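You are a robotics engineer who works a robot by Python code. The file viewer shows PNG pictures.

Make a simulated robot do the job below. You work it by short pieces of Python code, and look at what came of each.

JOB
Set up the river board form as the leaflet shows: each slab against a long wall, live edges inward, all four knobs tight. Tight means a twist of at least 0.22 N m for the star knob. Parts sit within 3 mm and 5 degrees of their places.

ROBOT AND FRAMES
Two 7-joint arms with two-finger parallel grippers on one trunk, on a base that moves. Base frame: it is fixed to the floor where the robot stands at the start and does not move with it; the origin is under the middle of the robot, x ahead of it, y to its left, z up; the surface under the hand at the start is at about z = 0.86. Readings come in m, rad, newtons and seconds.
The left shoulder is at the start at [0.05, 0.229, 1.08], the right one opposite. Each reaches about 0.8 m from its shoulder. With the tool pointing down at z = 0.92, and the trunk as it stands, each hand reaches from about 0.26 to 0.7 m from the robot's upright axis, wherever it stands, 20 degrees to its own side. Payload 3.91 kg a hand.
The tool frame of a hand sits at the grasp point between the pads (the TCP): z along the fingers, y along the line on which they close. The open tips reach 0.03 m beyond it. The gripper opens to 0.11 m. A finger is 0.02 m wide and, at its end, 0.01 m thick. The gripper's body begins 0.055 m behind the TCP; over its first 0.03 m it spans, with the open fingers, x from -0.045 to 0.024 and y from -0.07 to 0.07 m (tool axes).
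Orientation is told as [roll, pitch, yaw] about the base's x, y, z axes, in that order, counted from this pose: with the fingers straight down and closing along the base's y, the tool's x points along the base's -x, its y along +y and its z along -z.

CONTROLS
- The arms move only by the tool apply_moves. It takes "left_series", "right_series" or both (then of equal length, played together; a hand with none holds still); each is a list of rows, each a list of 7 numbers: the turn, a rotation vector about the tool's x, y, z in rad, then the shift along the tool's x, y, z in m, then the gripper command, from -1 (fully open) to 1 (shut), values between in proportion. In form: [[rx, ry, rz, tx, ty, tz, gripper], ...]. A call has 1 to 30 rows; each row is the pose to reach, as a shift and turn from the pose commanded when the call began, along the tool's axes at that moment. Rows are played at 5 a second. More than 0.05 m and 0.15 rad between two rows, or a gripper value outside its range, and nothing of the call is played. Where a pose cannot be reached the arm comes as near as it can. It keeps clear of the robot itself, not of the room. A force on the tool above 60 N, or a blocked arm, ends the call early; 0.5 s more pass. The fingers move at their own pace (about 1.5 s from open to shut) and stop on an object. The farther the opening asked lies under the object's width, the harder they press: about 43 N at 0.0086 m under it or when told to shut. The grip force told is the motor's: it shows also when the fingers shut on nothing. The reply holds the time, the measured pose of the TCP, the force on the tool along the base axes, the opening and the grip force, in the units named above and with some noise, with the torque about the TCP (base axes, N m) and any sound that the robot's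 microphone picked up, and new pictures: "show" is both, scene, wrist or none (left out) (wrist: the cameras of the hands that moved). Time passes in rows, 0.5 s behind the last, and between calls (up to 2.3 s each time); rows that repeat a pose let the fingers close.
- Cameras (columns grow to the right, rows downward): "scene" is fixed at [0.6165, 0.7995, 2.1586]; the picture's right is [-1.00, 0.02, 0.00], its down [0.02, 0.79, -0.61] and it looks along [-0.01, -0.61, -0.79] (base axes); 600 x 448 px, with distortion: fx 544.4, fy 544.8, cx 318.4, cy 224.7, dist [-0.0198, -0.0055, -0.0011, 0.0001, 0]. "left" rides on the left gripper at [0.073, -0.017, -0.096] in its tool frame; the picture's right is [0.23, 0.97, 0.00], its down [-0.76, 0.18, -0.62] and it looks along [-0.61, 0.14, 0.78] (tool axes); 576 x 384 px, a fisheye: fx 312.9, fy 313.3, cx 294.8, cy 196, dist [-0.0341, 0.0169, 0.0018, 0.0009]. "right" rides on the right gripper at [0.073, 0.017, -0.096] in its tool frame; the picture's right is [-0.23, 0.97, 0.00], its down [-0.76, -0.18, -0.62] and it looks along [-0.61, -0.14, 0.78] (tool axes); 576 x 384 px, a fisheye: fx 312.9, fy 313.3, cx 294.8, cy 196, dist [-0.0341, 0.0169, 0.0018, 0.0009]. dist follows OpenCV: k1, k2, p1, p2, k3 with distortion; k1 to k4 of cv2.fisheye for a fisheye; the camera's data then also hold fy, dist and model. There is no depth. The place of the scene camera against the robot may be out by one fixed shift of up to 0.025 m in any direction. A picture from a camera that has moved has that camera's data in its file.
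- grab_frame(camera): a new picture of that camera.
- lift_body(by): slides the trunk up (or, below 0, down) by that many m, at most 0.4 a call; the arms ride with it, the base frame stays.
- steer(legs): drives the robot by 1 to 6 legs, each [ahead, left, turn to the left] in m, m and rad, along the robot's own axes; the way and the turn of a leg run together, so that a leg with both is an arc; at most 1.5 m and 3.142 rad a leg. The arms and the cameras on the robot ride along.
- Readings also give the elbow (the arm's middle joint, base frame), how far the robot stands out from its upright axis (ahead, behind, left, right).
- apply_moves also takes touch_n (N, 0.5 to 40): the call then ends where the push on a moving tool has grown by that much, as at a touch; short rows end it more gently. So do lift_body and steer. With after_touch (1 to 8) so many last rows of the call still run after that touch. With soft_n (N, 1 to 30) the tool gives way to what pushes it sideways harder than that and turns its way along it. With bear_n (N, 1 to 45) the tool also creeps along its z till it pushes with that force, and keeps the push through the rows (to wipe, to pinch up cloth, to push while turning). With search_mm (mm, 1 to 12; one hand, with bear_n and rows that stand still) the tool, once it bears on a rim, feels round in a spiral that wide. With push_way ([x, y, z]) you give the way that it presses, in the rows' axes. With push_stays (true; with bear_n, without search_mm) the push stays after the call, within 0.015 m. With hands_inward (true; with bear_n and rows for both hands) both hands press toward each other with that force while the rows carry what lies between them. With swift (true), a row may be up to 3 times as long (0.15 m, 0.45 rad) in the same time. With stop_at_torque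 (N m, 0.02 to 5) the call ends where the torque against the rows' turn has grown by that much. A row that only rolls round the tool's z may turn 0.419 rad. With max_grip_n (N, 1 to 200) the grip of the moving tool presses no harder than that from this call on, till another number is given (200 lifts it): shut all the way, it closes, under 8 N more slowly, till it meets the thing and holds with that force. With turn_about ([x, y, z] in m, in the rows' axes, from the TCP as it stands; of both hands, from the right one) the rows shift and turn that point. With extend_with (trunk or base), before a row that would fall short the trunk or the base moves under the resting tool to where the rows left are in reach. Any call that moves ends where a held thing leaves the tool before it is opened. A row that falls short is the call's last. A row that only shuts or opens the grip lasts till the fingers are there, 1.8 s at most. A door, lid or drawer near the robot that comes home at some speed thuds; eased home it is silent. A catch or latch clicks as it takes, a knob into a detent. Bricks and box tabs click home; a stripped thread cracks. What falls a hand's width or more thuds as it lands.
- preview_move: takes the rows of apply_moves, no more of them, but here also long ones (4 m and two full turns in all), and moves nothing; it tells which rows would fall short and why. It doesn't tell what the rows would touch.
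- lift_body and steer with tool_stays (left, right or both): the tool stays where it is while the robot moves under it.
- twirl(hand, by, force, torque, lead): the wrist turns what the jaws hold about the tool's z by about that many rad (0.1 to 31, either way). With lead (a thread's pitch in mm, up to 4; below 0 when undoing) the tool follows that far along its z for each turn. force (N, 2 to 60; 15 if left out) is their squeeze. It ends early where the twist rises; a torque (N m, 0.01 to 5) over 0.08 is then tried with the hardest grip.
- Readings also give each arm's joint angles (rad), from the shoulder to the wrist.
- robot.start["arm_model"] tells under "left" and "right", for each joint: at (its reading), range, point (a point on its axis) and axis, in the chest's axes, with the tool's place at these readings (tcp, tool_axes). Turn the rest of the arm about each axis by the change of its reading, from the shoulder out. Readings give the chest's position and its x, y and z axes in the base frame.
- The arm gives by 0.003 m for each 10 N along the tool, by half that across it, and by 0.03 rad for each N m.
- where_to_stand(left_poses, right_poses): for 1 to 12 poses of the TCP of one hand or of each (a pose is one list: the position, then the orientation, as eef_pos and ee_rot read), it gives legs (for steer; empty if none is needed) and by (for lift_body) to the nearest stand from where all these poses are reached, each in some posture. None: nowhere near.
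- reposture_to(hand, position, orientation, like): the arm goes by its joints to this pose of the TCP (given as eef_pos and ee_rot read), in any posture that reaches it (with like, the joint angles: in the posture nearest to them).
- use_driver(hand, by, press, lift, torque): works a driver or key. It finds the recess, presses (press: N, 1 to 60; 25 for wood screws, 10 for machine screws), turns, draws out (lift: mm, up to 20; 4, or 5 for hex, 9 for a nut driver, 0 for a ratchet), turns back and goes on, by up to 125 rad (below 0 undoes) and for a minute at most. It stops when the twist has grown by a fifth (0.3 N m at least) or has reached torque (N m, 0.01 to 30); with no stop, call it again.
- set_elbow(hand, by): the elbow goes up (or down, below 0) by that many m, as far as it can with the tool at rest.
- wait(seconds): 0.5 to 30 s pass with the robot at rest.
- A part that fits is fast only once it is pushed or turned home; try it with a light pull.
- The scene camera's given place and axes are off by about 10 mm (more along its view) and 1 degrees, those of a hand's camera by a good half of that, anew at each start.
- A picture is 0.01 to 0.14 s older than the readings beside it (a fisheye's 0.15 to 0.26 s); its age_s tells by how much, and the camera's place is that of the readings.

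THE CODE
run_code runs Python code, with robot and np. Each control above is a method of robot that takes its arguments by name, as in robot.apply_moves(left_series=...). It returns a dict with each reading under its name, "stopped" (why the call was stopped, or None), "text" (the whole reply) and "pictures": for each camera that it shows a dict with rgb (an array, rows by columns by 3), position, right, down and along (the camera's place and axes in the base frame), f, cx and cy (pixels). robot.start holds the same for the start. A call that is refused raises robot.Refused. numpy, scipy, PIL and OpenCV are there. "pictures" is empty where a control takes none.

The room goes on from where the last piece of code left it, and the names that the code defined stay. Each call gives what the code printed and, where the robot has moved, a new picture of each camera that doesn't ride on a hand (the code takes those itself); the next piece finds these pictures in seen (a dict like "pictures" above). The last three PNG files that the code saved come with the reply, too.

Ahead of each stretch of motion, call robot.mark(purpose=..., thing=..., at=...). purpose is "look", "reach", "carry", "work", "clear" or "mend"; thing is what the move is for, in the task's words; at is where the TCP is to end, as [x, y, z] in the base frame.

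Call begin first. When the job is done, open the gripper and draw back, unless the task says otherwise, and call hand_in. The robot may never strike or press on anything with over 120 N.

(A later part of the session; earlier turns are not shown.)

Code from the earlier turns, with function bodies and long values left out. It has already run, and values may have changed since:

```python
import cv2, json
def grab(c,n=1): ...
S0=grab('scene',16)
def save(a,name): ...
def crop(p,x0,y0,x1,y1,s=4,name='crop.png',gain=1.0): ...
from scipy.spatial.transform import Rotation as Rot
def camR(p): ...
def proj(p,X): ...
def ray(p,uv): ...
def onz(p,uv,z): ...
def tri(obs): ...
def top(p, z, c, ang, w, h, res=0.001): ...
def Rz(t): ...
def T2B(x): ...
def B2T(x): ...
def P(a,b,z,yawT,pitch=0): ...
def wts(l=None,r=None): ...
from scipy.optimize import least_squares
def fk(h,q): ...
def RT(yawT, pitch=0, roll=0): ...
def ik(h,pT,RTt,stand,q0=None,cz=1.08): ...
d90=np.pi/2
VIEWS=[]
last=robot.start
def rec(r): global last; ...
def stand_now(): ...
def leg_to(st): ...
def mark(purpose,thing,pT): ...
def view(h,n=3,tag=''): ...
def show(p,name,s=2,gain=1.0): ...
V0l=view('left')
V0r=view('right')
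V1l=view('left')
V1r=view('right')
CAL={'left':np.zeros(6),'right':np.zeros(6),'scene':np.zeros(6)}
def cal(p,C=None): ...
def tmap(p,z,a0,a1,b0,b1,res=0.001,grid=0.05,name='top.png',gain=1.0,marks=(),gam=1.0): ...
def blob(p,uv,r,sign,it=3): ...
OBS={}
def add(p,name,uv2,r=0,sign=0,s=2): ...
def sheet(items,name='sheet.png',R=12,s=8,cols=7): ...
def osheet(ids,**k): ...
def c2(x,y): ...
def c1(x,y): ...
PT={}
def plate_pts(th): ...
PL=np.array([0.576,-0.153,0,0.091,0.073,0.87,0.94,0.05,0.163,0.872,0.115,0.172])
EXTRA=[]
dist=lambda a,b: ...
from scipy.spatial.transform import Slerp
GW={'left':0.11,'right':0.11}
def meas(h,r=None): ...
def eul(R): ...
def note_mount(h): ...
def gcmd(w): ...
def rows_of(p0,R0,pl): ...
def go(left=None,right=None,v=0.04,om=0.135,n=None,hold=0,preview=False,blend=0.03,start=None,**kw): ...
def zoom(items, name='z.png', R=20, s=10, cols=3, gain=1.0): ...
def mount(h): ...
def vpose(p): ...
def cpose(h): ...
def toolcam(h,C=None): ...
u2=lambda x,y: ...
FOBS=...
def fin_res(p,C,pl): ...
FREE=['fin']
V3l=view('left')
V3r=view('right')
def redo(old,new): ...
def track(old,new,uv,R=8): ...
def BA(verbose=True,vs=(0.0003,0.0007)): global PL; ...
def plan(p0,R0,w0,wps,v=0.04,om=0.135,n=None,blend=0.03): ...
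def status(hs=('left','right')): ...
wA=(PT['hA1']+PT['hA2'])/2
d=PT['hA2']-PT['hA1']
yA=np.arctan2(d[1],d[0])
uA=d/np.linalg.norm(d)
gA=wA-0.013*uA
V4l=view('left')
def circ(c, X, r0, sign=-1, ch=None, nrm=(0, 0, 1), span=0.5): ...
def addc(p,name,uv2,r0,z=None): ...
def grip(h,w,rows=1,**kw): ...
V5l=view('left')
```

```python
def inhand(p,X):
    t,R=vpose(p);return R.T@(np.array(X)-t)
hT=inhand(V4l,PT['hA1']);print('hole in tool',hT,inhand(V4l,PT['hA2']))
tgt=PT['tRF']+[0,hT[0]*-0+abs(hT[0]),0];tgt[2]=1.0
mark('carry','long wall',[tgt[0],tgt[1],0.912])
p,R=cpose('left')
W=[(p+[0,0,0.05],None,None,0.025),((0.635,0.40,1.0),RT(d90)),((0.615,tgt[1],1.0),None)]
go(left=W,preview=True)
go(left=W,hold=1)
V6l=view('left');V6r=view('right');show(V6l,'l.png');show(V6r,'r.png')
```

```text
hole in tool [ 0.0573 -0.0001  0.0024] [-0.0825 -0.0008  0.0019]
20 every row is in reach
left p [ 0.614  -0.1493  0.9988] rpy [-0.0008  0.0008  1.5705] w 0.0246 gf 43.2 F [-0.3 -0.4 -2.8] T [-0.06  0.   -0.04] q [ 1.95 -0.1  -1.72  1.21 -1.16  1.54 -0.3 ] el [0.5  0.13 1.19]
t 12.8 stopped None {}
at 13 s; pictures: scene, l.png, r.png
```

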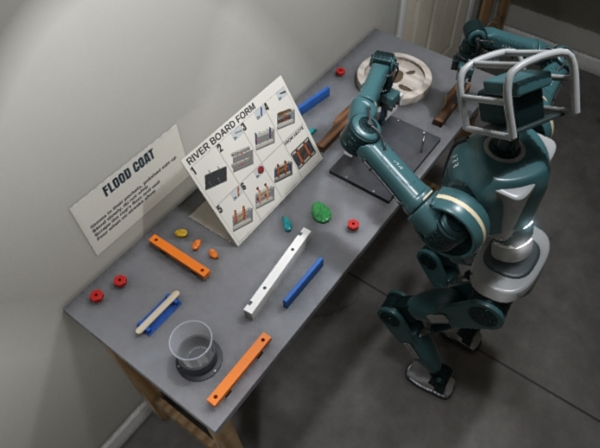

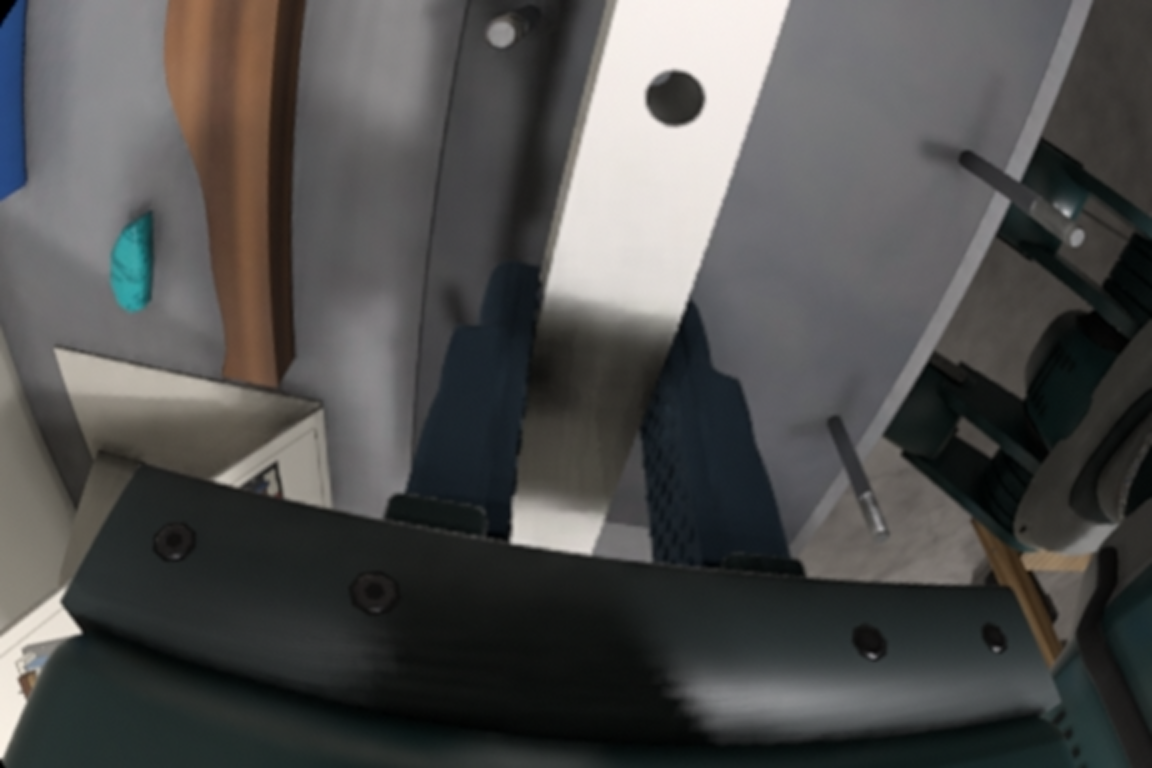

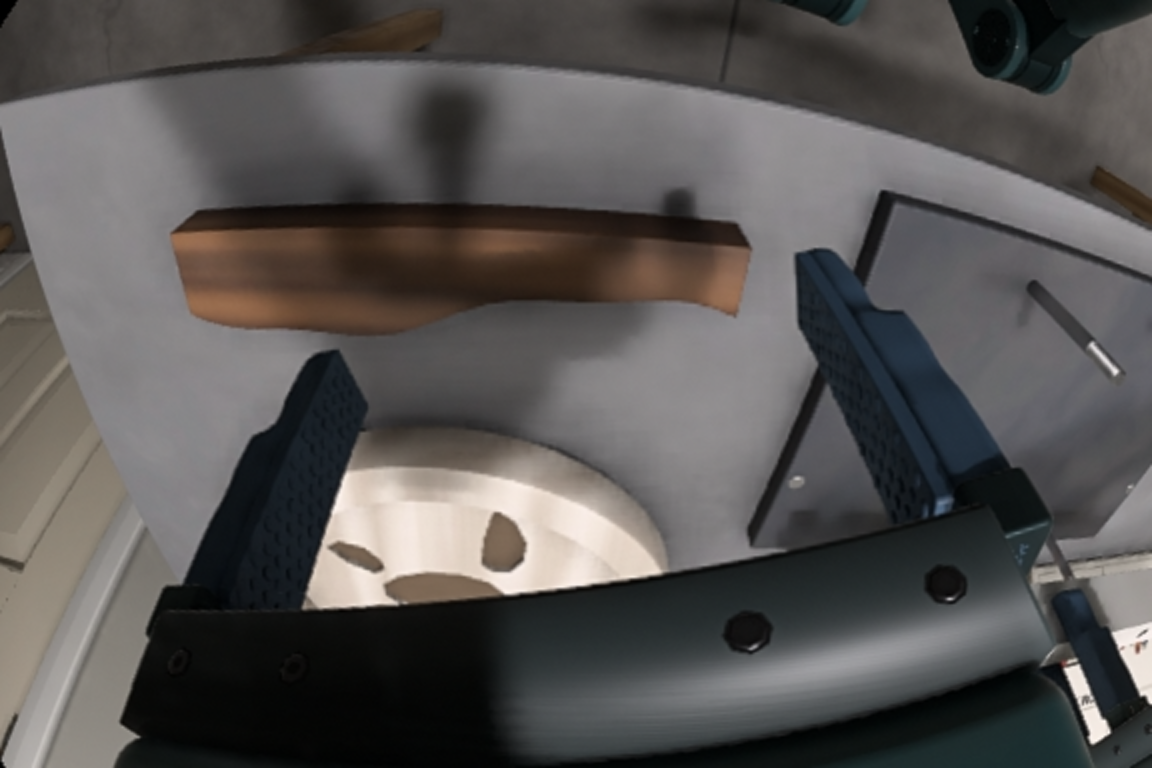

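```python
def pred(p,names):
    c=cal(p);return {n:((proj(c,PT[n])+0.5)*2-0.5).round(1) for n in names}
print(pred(V6l,['tRF','tRN','tLN','bRN','bLN','bRF']))
zoom([(V6l,(505,30)),(V6l,(1072,235)),(V6l,(880,528)),(V6l,(968,160)),(V6l,(835,425))],R=14,s=14,gain=1.3)
c=cal(V6l);print(circ(c,onz(c,u2(501,34),PL[6]),0.003,sign=1))
print(circ(dict(toolcam('left'),rgb=V6l['rgb']),hT,0.0045),circ(dict(toolcam('left'),rgb=V4l['rgb']),hT,0.0045))
```

```text
{'tRF': array([494.3,  32.9]), 'tRN': array([1073.3,  234.7]), 'tLN': array([879.6, 536.3]), 'bRN': array([963.6, 156.4]), 'bLN': array([832. , 419.1]), 'bRF': array([525.8,  14.7])}
(array([ 0.6471, -0.2047,  0.9481]), np.float64(0.00304551176620867), np.float64(0.00019053879519242818))
(array([0.0568, 0.0001, 0.0024]), np.float64(0.00450702180446899), np.float64(3.6069198082282554e-05)) (array([0.0568, 0.    , 0.0024]), np.float64(0.004539591607831461), np.float64(2.9718185339661227e-05))
at 13 s; pictures: z.png
```

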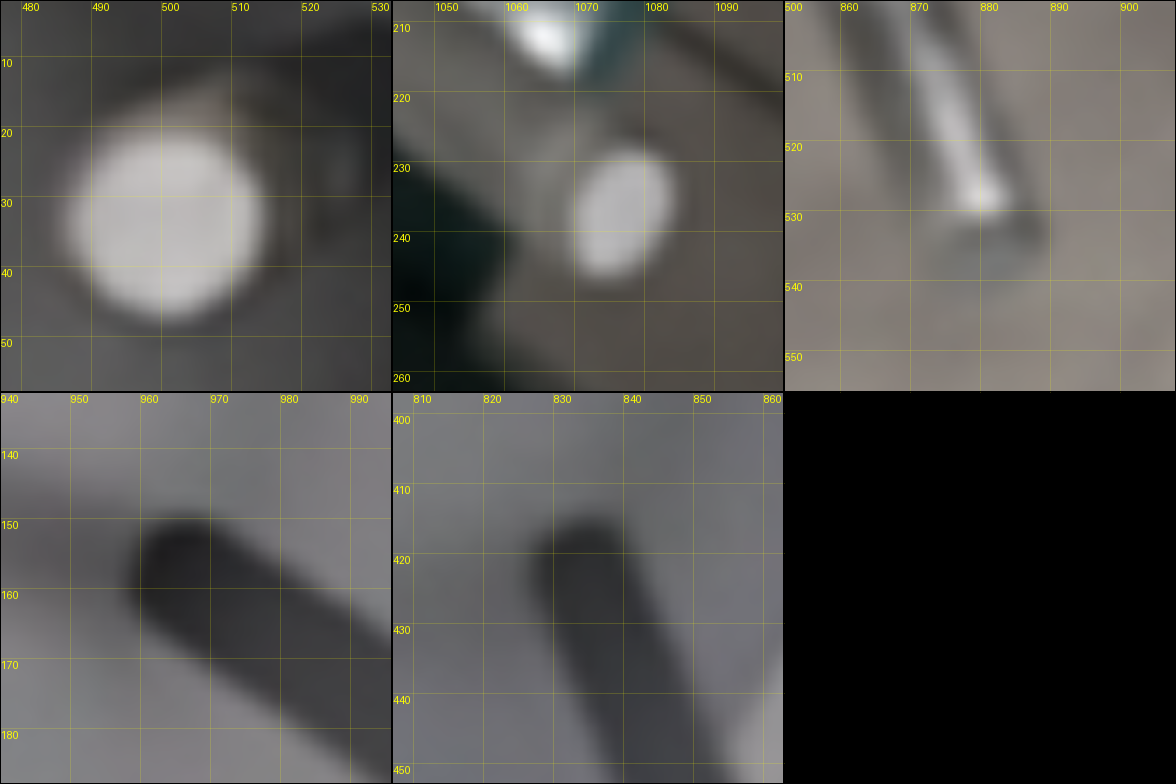

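```python
add(V6l,'tRF',(501,34));add(V6l,'tRN',(1077,237.5));add(V6l,'tLN',(880.5,536));add(V6l,'bRN',(965.5,157.5));add(V6l,'bLN',(834,421))
FOBS+=[('left',1,-1,0.055,u2(473,253.5)),('left',1,1,0.055,u2(716.5,305))]
BA(['hA1','hA2','hB1','hB2','fin'])
def edge(c,A,B,half=0.003,sign=0,n=40,ch=None,nrm=None):
    # fit a straight edge near the segment A-B, searching in the horizontal plane; returns refined ends
    g=(c['rgb'].mean(2) if ch is None else ch).astype(np.float32);A=np.array(A,float);B=np.array(B,float)
    d=B-A;N=np.array([-d[1],d[0],0]) if nrm is None else np.array(nrm,float);N/=np.linalg.norm(N)
    ts=np.linspace(0,1,n);os_=np.linspace(-half,half,81)
    uv=proj(c,A+ts[:,None,None]*d+os_[None,:,None]*N).astype(np.float32)
    a=cv2.remap(g,uv[...,0],uv[...,1],cv2.INTER_CUBIC);gr=np.gradient(cv2.GaussianBlur(a,(7,1),1.5),axis=1)
    gr=np.abs(gr) if sign==0 else gr*sign
    k=gr.argmax(1);o=np.array([np.average(os_[max(i-8,0):i+9],weights=np.clip(gr[j,max(i-8,0):i+9]-0.5*gr[j,i],1e-6,None)) for j,i in enumerate(k)])
    s=least_squares(lambda x:x[0]+x[1]*ts-o,[np.median(o),0],loss='soft_l1',f_scale=0.0001)
    return A+s.x[0]*N,B+(s.x[0]+s.x[1])*N,np.median(np.abs(s.fun))
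hT=inhand(V4l,PT['hA1']);tc=dict(toolcam('left'),rgb=V6l['rgb'])
for y in(-0.0125,0.0125): print(edge(tc,[0.065,y,hT[2]],[0.015,y,hT[2]],0.002),edge(tc,[-0.02,y,hT[2]],[-0.05,y,hT[2]],0.002))
hT=circ(tc,hT,0.0045)[0];print(hT,PT['tRF'],PT['tLF'])
```

```text
cost 45.6 nobs 71
left [-0.0003 -0.0016  0.0019 -0.0062 -0.0015 -0.0007] sd [0.0002 0.0007 0.001  0.0019 0.0012 0.001 ]
right [ 0.0042 -0.0056 -0.0019  0.0009 -0.0174 -0.0059] sd [0.0004 0.0007 0.001  0.002  0.0018 0.0011]
scene [0.0142 0.0044 0.0264 0.0112 0.0062 0.0001] sd [0.0042 0.0054 0.0025 0.0033 0.0026 0.0016]
PL [ 0.5599 -0.1354 -0.0004  0.0875  0.0699  0.8753  0.9489  0.0499  0.1571  0.8749  0.1087  0.1645] 
 sd [0.0003 0.0004 0.0011 0.0002 0.0001 0.0012 0.0011 0.0002 0.0003 0.0012 0.0003 0.0004]
hA1 [0.6568 0.4146 0.8997] [0.0003 0.0004 0.0012]
hA2 [0.6569 0.5545 0.8998] [0.0004 0.0005 0.0012]
hB1 [0.5687 0.3486 0.8997] [0.0003 0.0005 0.0012]
hB2 [0.5542 0.4877 0.8998] [0.0004 0.0005 0.0012]
fin [0.0097 0.0009 0.0297] [0.0002 0.0002 0.001 ]
bad [(1, 'bLN', array([1., 0.])), (1, 'bLF', array([ 1.2, -1.2])), (1, 'cLN', array([-0.7,  1.5])), (2, 'bLF', array([ 1.2, -0.3])), (3, 'cRF', array([-0.9,  0.7])), (3, 'cRN', array([-1. , -0.6]))]
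dv big {2: array([ 0.0121, -0.0044, -0.004 , -0.0007, -0.0091,  0.0123]), 3: array([ 0.0081, -0.0041, -0.0023,  0.0017, -0.014 ,  0.0167])}
(array([ 0.065 , -0.0122,  0.0019]), array([ 0.015 , -0.0124,  0.0019]), np.float64(2.564611749248567e-05)) (array([-0.02  , -0.0098,  0.0019]), array([-0.05  , -0.0144,  0.0019]), np.float64(0.0007519310871520862))
(array([0.065 , 0.0124, 0.0019]), array([0.015 , 0.0125, 0.0019]), np.float64(4.11935789038882e-05)) (array([-0.02  ,  0.0122,  0.0019]), array([-0.05  ,  0.0124,  0.0019]), np.float64(0.00010257489162254373))
[0.0576 0.0001 0.0019] [ 0.6474 -0.2054  0.9489] [ 0.6474 -0.0655  0.9489]
at 13 s; pictures: none, as the robot has not moved
```

```python
def over(hT,X,R,z): 
    t=np.array(X)-R@hT;t[2]=z;return t
Rw=RT(d90+PL[2]);tA=over(hT,PT['tRF'],Rw,0.992)
go(left=[(tA,Rw)],v=0.02,hold=1)
p,R=cpose('left');print('err',tA-p,'hole',p+R@hT,p+R@(hT-[0.14,0,0]))
V7l=view('left');show(V7l,'l.png')
```

```text
left p [ 0.6485 -0.1475  0.9936] rpy [0.0008 0.0023 1.5718] w 0.0246 gf 42.8 F [-0.3 -0.1 -2.9] T [-0.08  0.02 -0.02] q [ 1.91 -0.13 -1.73  1.05 -1.18  1.56 -0.42] el [0.51 0.12 1.18]
t 13.9 stopped None {}
err [-0.001  -0.0003 -0.0016] hole [ 0.6484 -0.2051  0.9919] [ 0.6483 -0.0651  0.9916]
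at 14 s; pictures: scene, l.png
```

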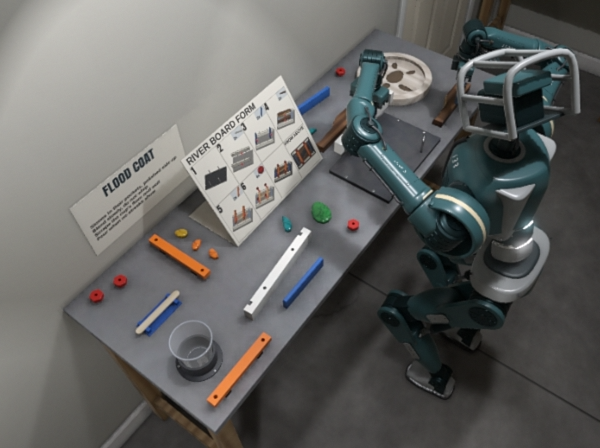

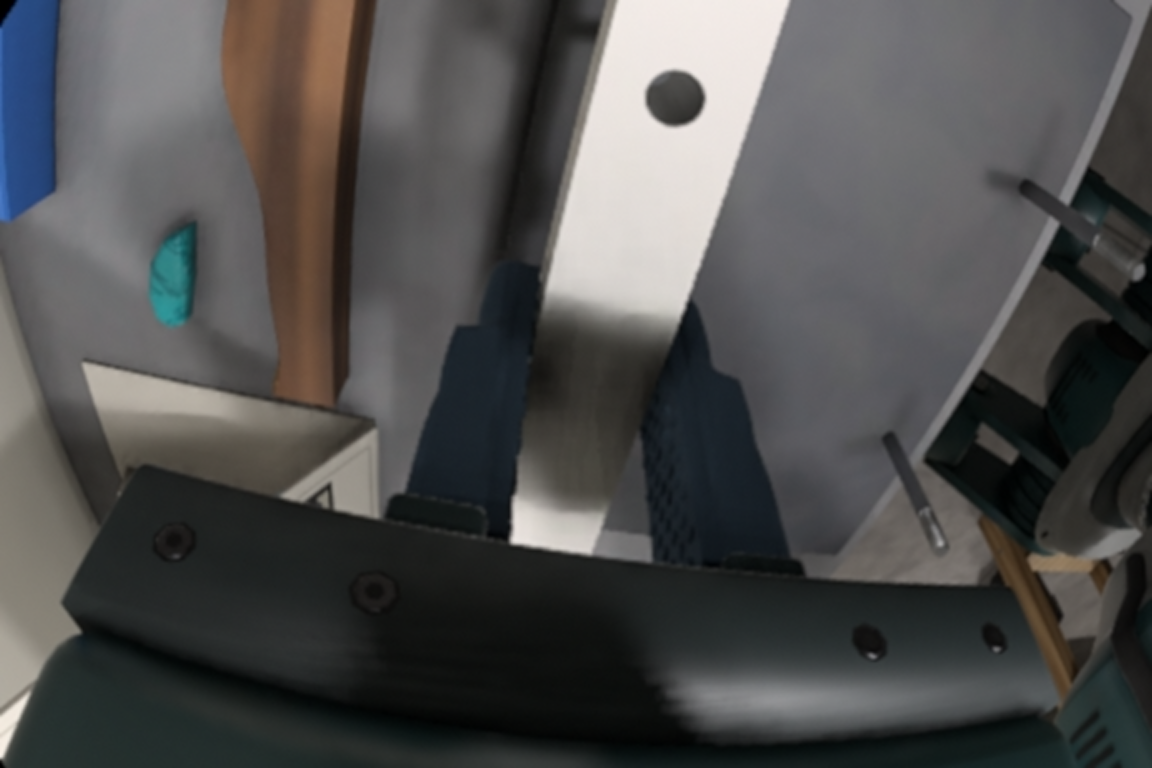

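```python
go(left=[([tA[0],tA[1],0.989],Rw,None,0.004),([tA[0],tA[1],0.909],Rw)],v=0.006,blend=0.0,touch_n=5)
V8l=view('left');show(V8l,'l.png')
```

```text
left p [ 0.6476 -0.1478  0.9186] rpy [-0.0075  0.0032  1.57  ] w 0.0246 gf 43.5 F [ 0.3 -0.  -1.7] T [-0.1   0.05 -0.02] q [ 1.8  -0.12 -1.82  1.13 -1.24  1.42 -0.38] el [0.52 0.12 1.14]
t 18.1 stopped stopped in row 16 (left hand): the force on the tool changed by as much as was asked; the commanded pose now lies on the row's line, as far along as the tool got {'stopped in row 16 (left hand)': "the force on the tool changed by as much as was asked; the commanded pose now lies on the row's line, as far along as the tool got"}
at 18 s; pictures: scene, l.png
```

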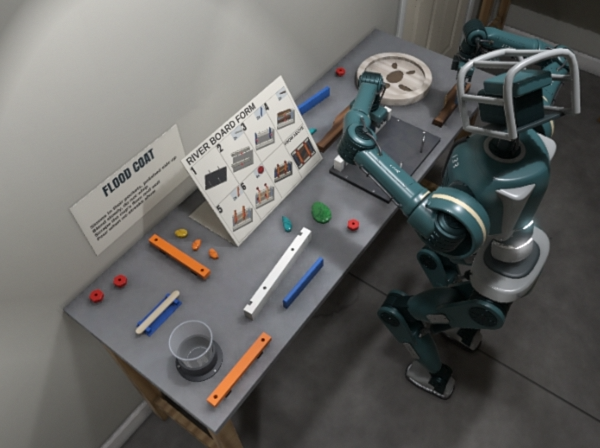

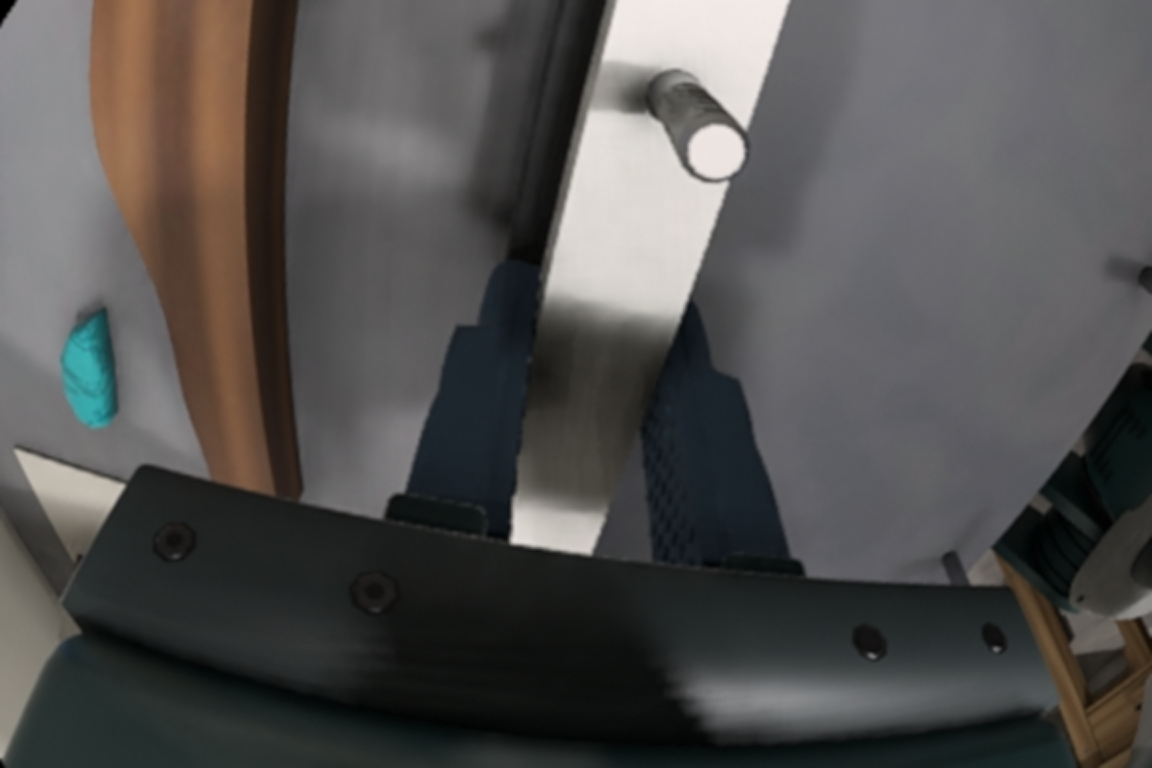

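```python
def zat(p,uv2,xy):
    c=cal(p);d=ray(c,u2(*uv2))[0];o=c['position'];t=((np.array(xy[:2])-o[:2])@d[:2])/(d[:2]@d[:2]);X=o+t*d;return X
print('table at plate corner',zat(V3r,(880.5,191),PT['cRN']),zat(V0r,(336,182),PT['cLN']),PT['cLN'])
# wall B side face in V4l
c=cal(V4l);dB=PT['hB2']-PT['hB1'];dB/=np.linalg.norm(dB);nB=np.array([dB[1],-dB[0],0])
A=PT['hB1']+dB*0.05+nB*0.0125;B=PT['hB1']+dB*0.11+nB*0.0125
print(edge(c,A,B,0.004,nrm=(0,0,1)));print(edge(c,A-[0,0,0.038],B-[0,0,0.038],0.008,nrm=(0,0,1)))
S2=view('scene',8);crop(S2,320,95,460,215,7,'c1.png',1.3);V8r=view('right');zoom([(V8r,(1070,480))],R=45,s=10,gain=1.3)
c=cal(V8l);print(circ(c,onz(c,u2(716,152),PL[6]),0.003,sign=1))
```

```text
table at plate corner [ 0.451  -0.2997  0.8613] [0.4509 0.0284 0.8579] [0.4513 0.0291 0.8753]
(array([0.5759, 0.3996, 0.8992]), array([0.5697, 0.4593, 0.8995]), np.float64(2.215070721403657e-05))
(array([0.5759, 0.3996, 0.8551]), array([0.5697, 0.4593, 0.8553]), np.float64(0.00017464321288080146))
(array([ 0.6471, -0.206 ,  0.9489]), np.float64(0.003075277457713291), np.float64(3.185577727397468e-05))
at 18 s; pictures: c1.png, z.png
```

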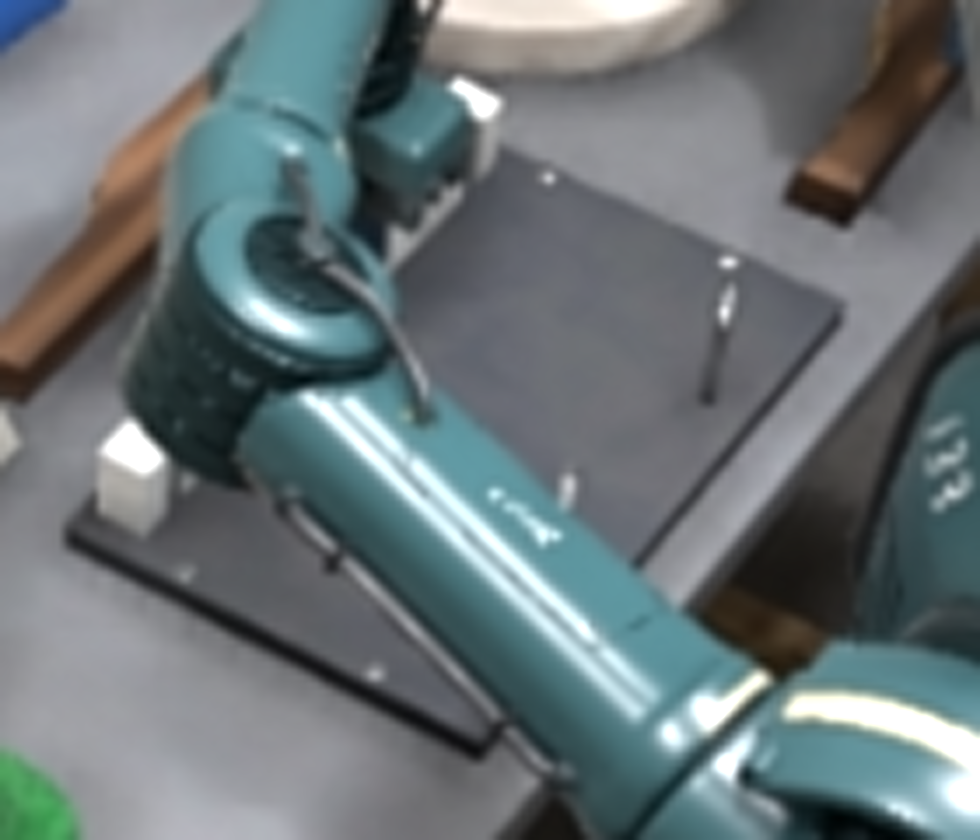

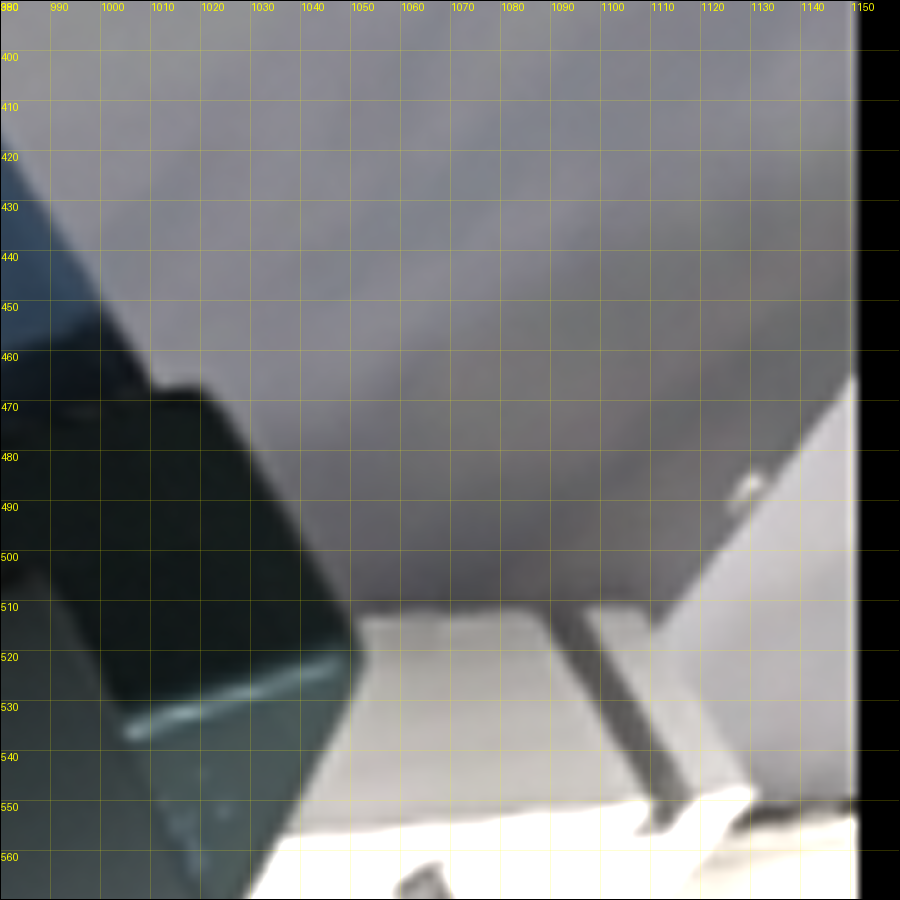

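```python
addc_t=circ(cal(V8l),onz(cal(V8l),u2(716,152),PL[6]),0.003,sign=1)[0];OBS[(V8l['id'],'tRF')]=proj(cal(V8l),addc_t)
p,R=cpose('left')
mark('clear','long wall',p+[0,0,0.08])
grip('left',0.05)
wB=(PT['hB1']+PT['hB2'])/2;d=PT['hB2']-PT['hB1'];yB=np.arctan2(d[1],d[0]);uB=d/np.linalg.norm(d)
gB=wB-0.013*uB;gB[2]=wB[2]+0.002
mark('reach','second long wall',gB)
W=[(p+[0,0,0.085],None,None,0.03),((0.60,0.05,1.01),None),((gB[0],gB[1]-0.02,0.985),RT(yB)),(gB+[0,0,0.05],None,None,0.03)]
go(left=W,hold=1)
V9l=view('left');show(V9l,'l.png');print(pred(V9l,['hB1','hB2']))
```

```text
left p [ 0.6478 -0.1472  0.918 ] rpy [-0.0014 -0.0019  1.5697] w 0.0499 gf 0.0 F [0.  0.5 0.4] T [-0.03  0.02  0.01] q [ 1.8  -0.13 -1.82  1.12 -1.24  1.43 -0.38] el [0.52 0.12 1.14]
t 18.8 stopped None {'left_mean force': [0.2, 0.19, -0.58], 'right_mean force': [-0.15, 0.17, 0.11]}
left p [0.5631 0.4049 0.954 ] rpy [ 0.0034 -0.0044  1.6746] w 0.0499 gf 0.0 F [-0.2 -0.6 -0.1] T [-0.01  0.01 -0.01] q [ 1.98  1.44 -1.82  1.78 -1.49  1.72 -1.13] el [0.28 0.48 1.1 ]
t 23.4 stopped None {}
{'hB1': array([645.1,  59.8]), 'hB2': array([534. , 481.4])}
at 23 s; pictures: scene, l.png
```

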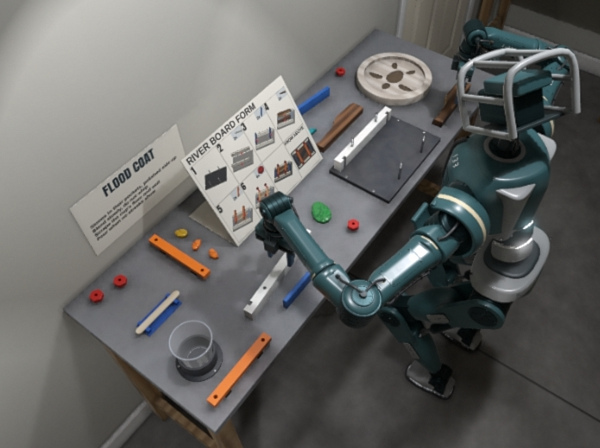

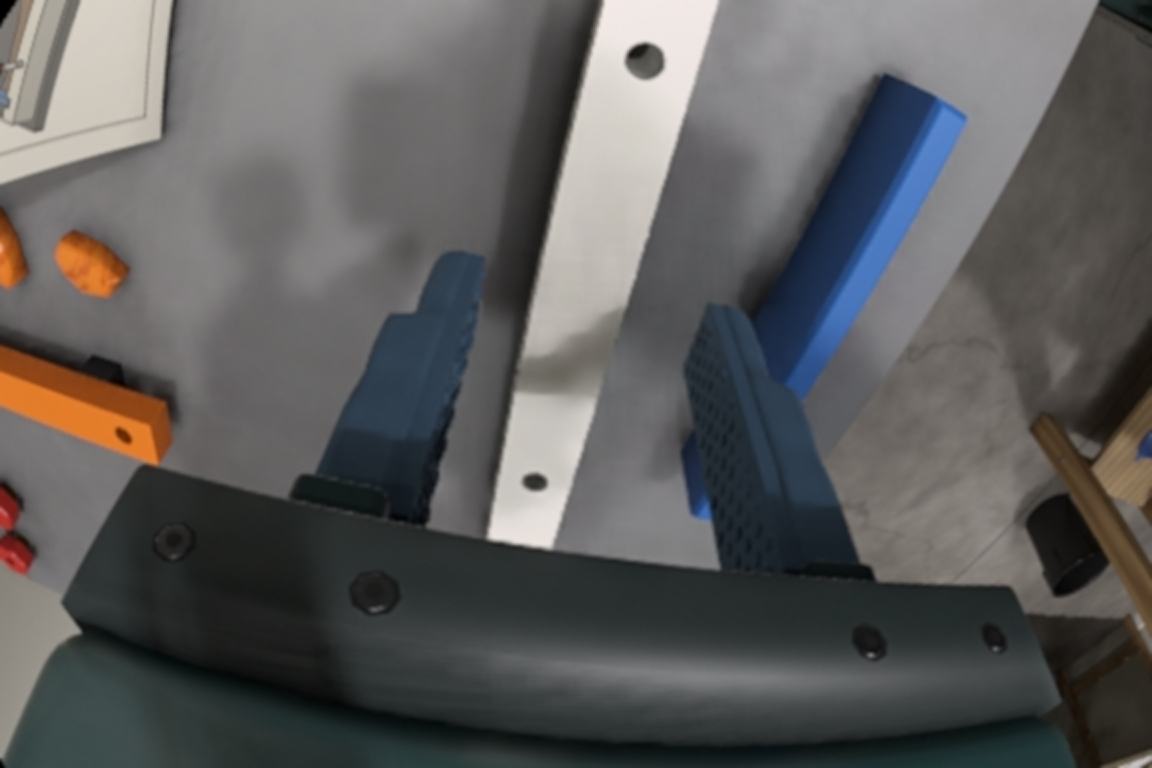

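```python
addc(V9l,'hB1',(645,61),0.0045);addc(V9l,'hB2',(535,482),0.0045);addc(V9l,'bar2N',(123,435),0.0045)
go(left=[(gB,RT(yB))],v=0.025)
grip('left',0.0)
V10l=view('left')
hT=inhand(V10l,PT['hB1']);tc=dict(toolcam('left'),rgb=V10l['rgb']);print(hT);hT=circ(tc,hT,0.0045)[0];print(hT)
for y in(-0.0125,0.0125): print(edge(tc,[0.065,y,hT[2]],[0.015,y,hT[2]],0.002))
Rw=RT(d90+PL[2]);tB=over(hT,PT['tRN'],Rw,1.003)
p,R=cpose('left')
W=[(p+[0,0,0.06],None,None,0.025),((0.54,0.30,1.006),Rw),((tB[0],-0.05,1.006),None),(tB,None,None,0.03)]
go(left=W,preview=True)
```

```text
hB1 [0.5686 0.3489 0.8997] r 0.00447 e 8e-05 was [0.5687 0.3486 0.8997]
hB2 [0.5539 0.4879 0.8998] r 0.00428 e 0.00025 was [0.5542 0.4877 0.8998]
bar2N [0.7298 0.5394 0.8907] r 0.00435 e 0.00036 was [0.731  0.5394 0.8907]
left p [0.5642 0.4058 0.9017] rpy [-0.0008  0.0031  1.6732] w 0.0499 gf 0.1 F [-0.8  0.8  0.5] T [ 0.03  0.03 -0.01] q [ 1.88  1.46 -1.87  1.8  -1.53  1.57 -1.13] el [0.27 0.48 1.09]
t 24.8 stopped None {}
left p [0.5639 0.4057 0.9016] rpy [-0.0004  0.0028  1.6731] w 0.0244 gf 43.1 F [-0.1  0.2  0.9] T [ 0.01  0.01 -0.01] q [ 1.88  1.46 -1.87  1.8  -1.53  1.57 -1.13] el [0.27 0.48 1.09]
t 25.5 stopped None {'left_mean force': [-0.31, 0.29, 0.0], 'right_mean force': [-0.03, -0.26, 0.14]}
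[0.0573 0.0011 0.0021]
[ 0.0573 -0.0002  0.0021]
(array([ 0.065 , -0.0127,  0.0021]), array([ 0.015 , -0.0127,  0.0021]), np.float64(4.082861087313823e-05))
(array([0.065 , 0.0122, 0.0021]), array([0.015 , 0.0124, 0.0021]), np.float64(2.744808198768407e-05))
20 every row is in reach
at 26 s; pictures: scene
```

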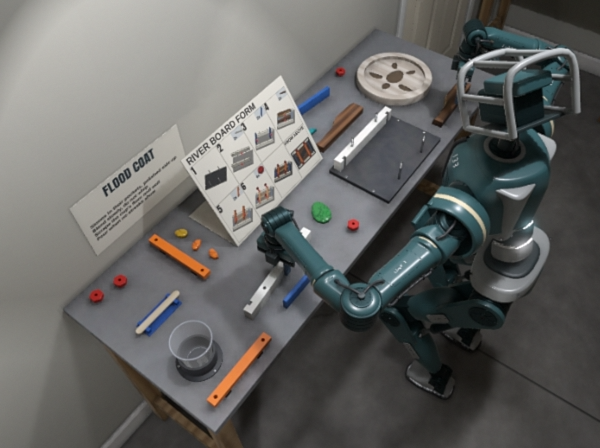

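```python
mark('carry','second long wall',[tB[0],tB[1],0.918])
go(left=W,hold=1)
p,R=cpose('left');print('err',tB-p,'hole',p+R@hT,p+R@(hT-[0.14,0,0]),PT['tRN'],PT['tLN'])
V11l=view('left');V11r=view('right');show(V11l,'l.png');zoom([(V11r,(1060,400))],R=45,s=10,gain=1.3);print(pred(V11l,['tRF','tLF']))
```

```text
left p [ 0.4716 -0.1487  1.0025] rpy [-0.0015 -0.0054  1.5749] w 0.0244 gf 42.9 F [-0.5  0.3 -2.9] T [-0.03  0.    0.02] q [ 2.09 -0.04 -1.66  1.72 -1.07  1.41  0.12] el [0.49 0.15 1.23]
t 30.0 stopped None {}
err [0.0007 0.0007 0.0005] hole [ 0.472  -0.2059  1.0001] [ 0.4714 -0.0659  1.0009] [ 0.4724 -0.2053  0.9489] [ 0.4725 -0.0654  0.9489]
{'tRF': array([37.8, 15.6]), 'tLF': array([ 99.2, 389.1])}
at 30 s; pictures: scene, l.png, z.png
```

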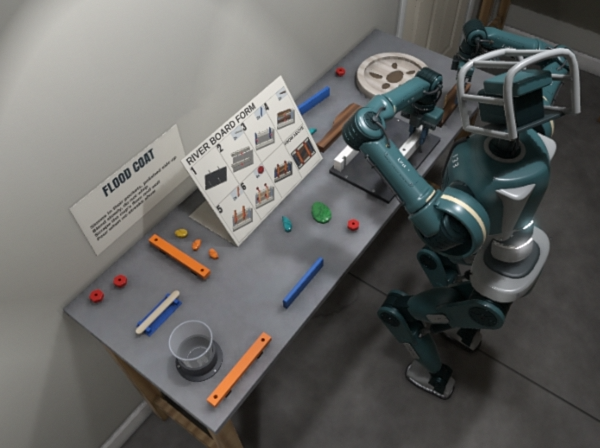

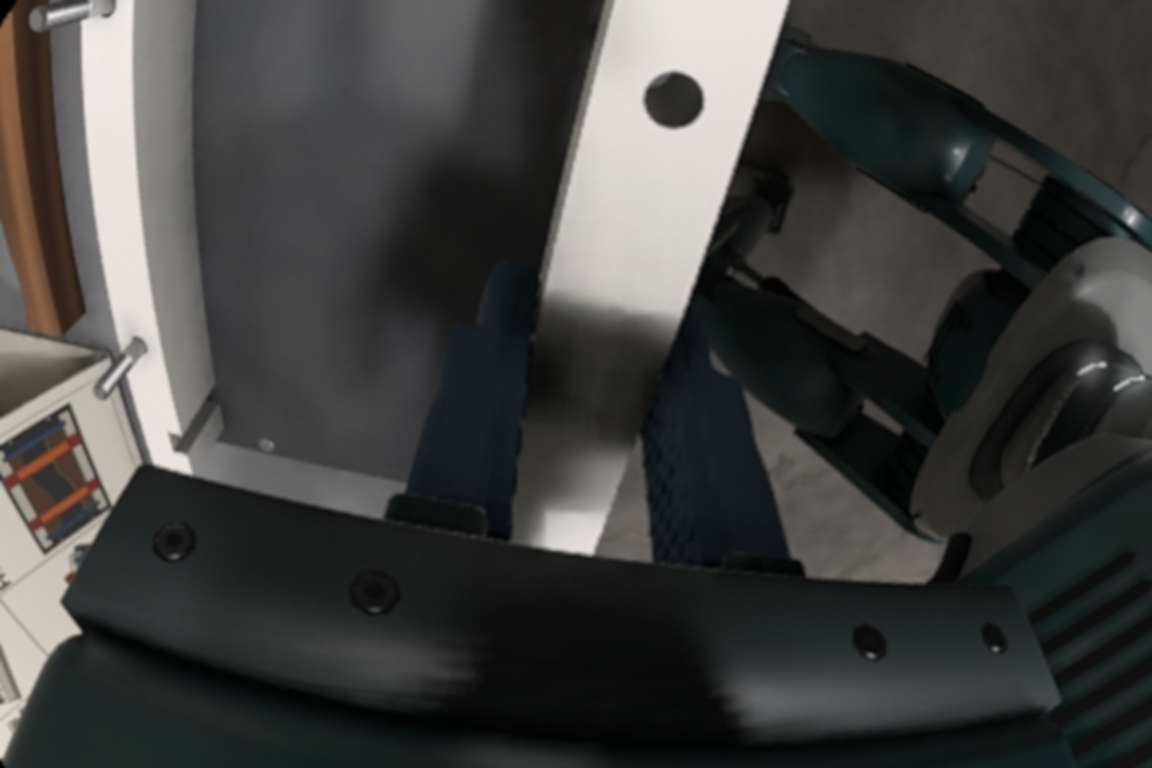

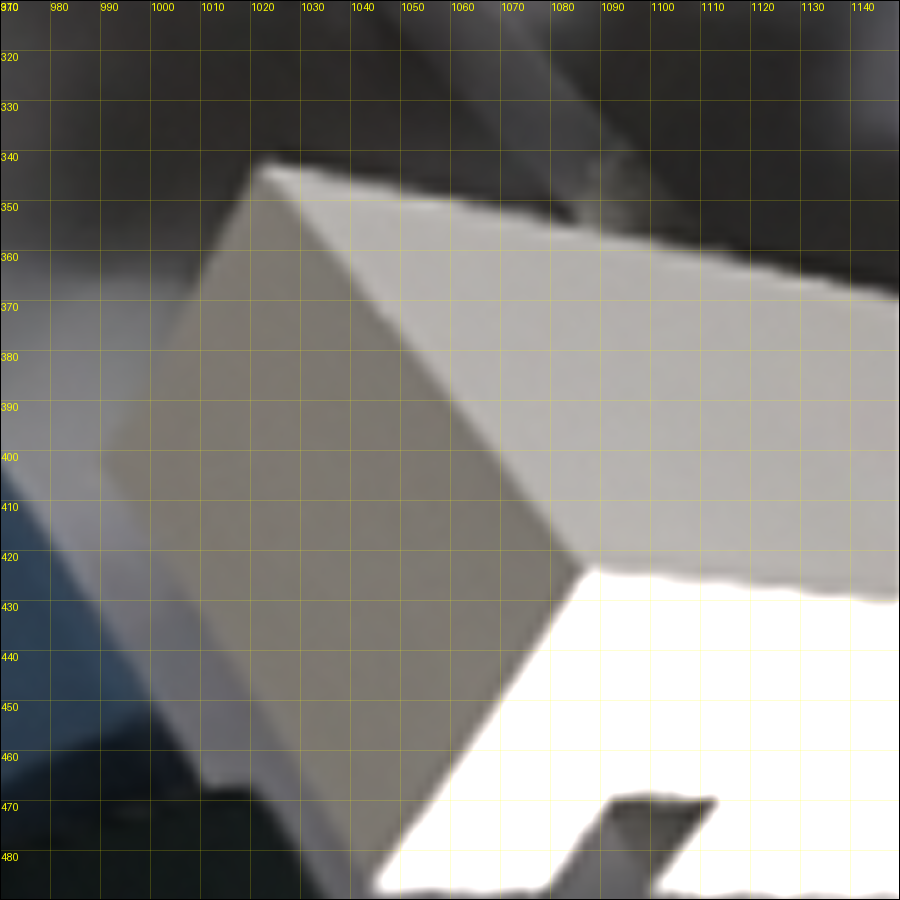

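```python
go(left=[([tB[0],tB[1],0.996],Rw,None,0.004),([tB[0],tB[1],0.913],Rw)],v=0.006,blend=0.0,touch_n=5)
V12l=view('left');show(V12l,'l.png')
c=cal(V12l);X=circ(c,PT['tRN'],0.003,sign=1);print(X)
```

```text
left p [ 0.4727 -0.1479  0.918 ] rpy [-0.0057  0.005   1.5668] w 0.0244 gf 42.8 F [-0.1 -0.7 -1.8] T [0.02 0.01 0.02] q [ 1.98 -0.08 -1.81  1.79 -1.21  1.24  0.18] el [0.51 0.14 1.2 ]
t 34.5 stopped stopped in row 18 (left hand): the force on the tool changed by as much as was asked; the commanded pose now lies on the row's line, as far along as the tool got {'stopped in row 18 (left hand)': "the force on the tool changed by as much as was asked; the commanded pose now lies on the row's line, as far along as the tool got"}
(array([ 0.4721, -0.2043,  0.9489]), np.float64(0.003084753111379055), np.float64(3.9604173000845124e-05))
at 35 s; pictures: scene, l.png
```

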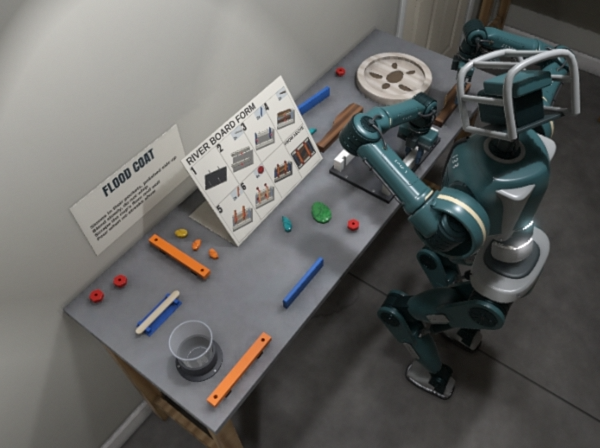

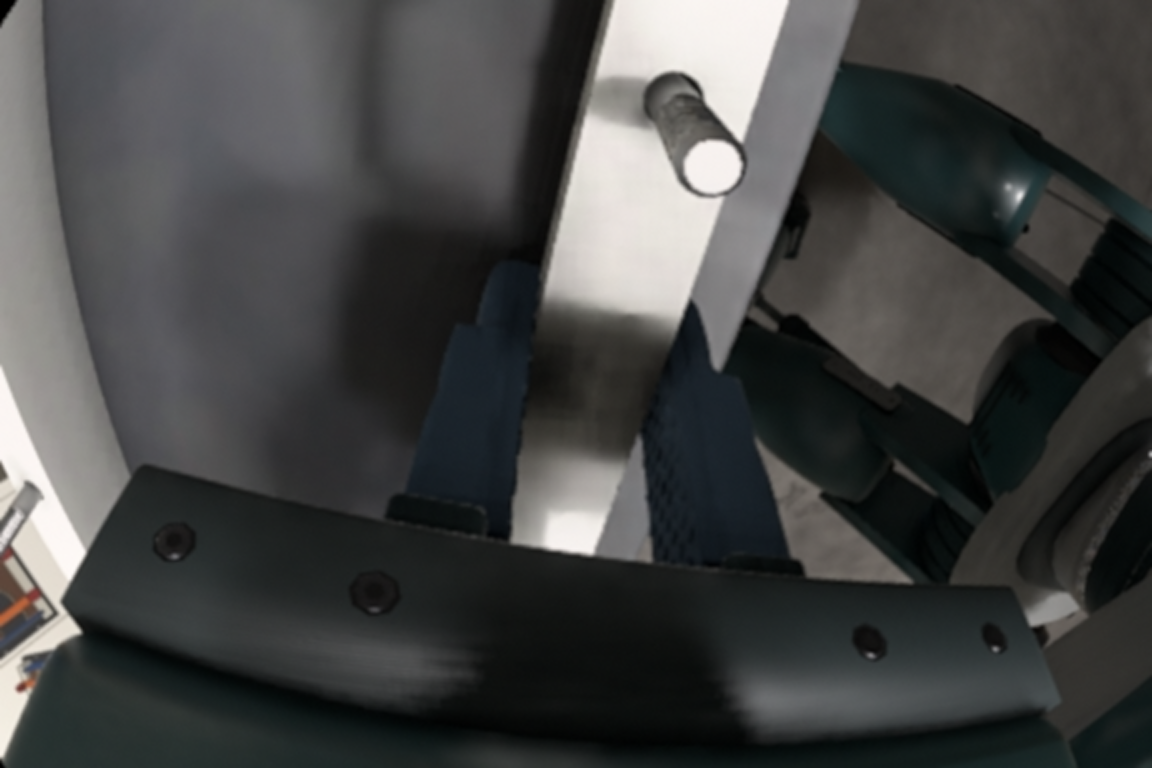

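```python
V8l['loose']=4
tmap(V3l,0.8997,0.63,0.68,0.32,0.43,0.0001,0.005,'m1.png',gain=0.9)
zoom([(V3l,(1000,120)),(V3l,(870,400)),(V9l,(925,105)),(V9l,(700,490)),(V0l,(150,265)),(V0l,(310,400))],R=25,s=8,gain=1.4)
crop(S0,275,250,335,315,14,'c1.png',1.3)
```

```text
at 35 s; pictures: m1.png, z.png, c1.png
```

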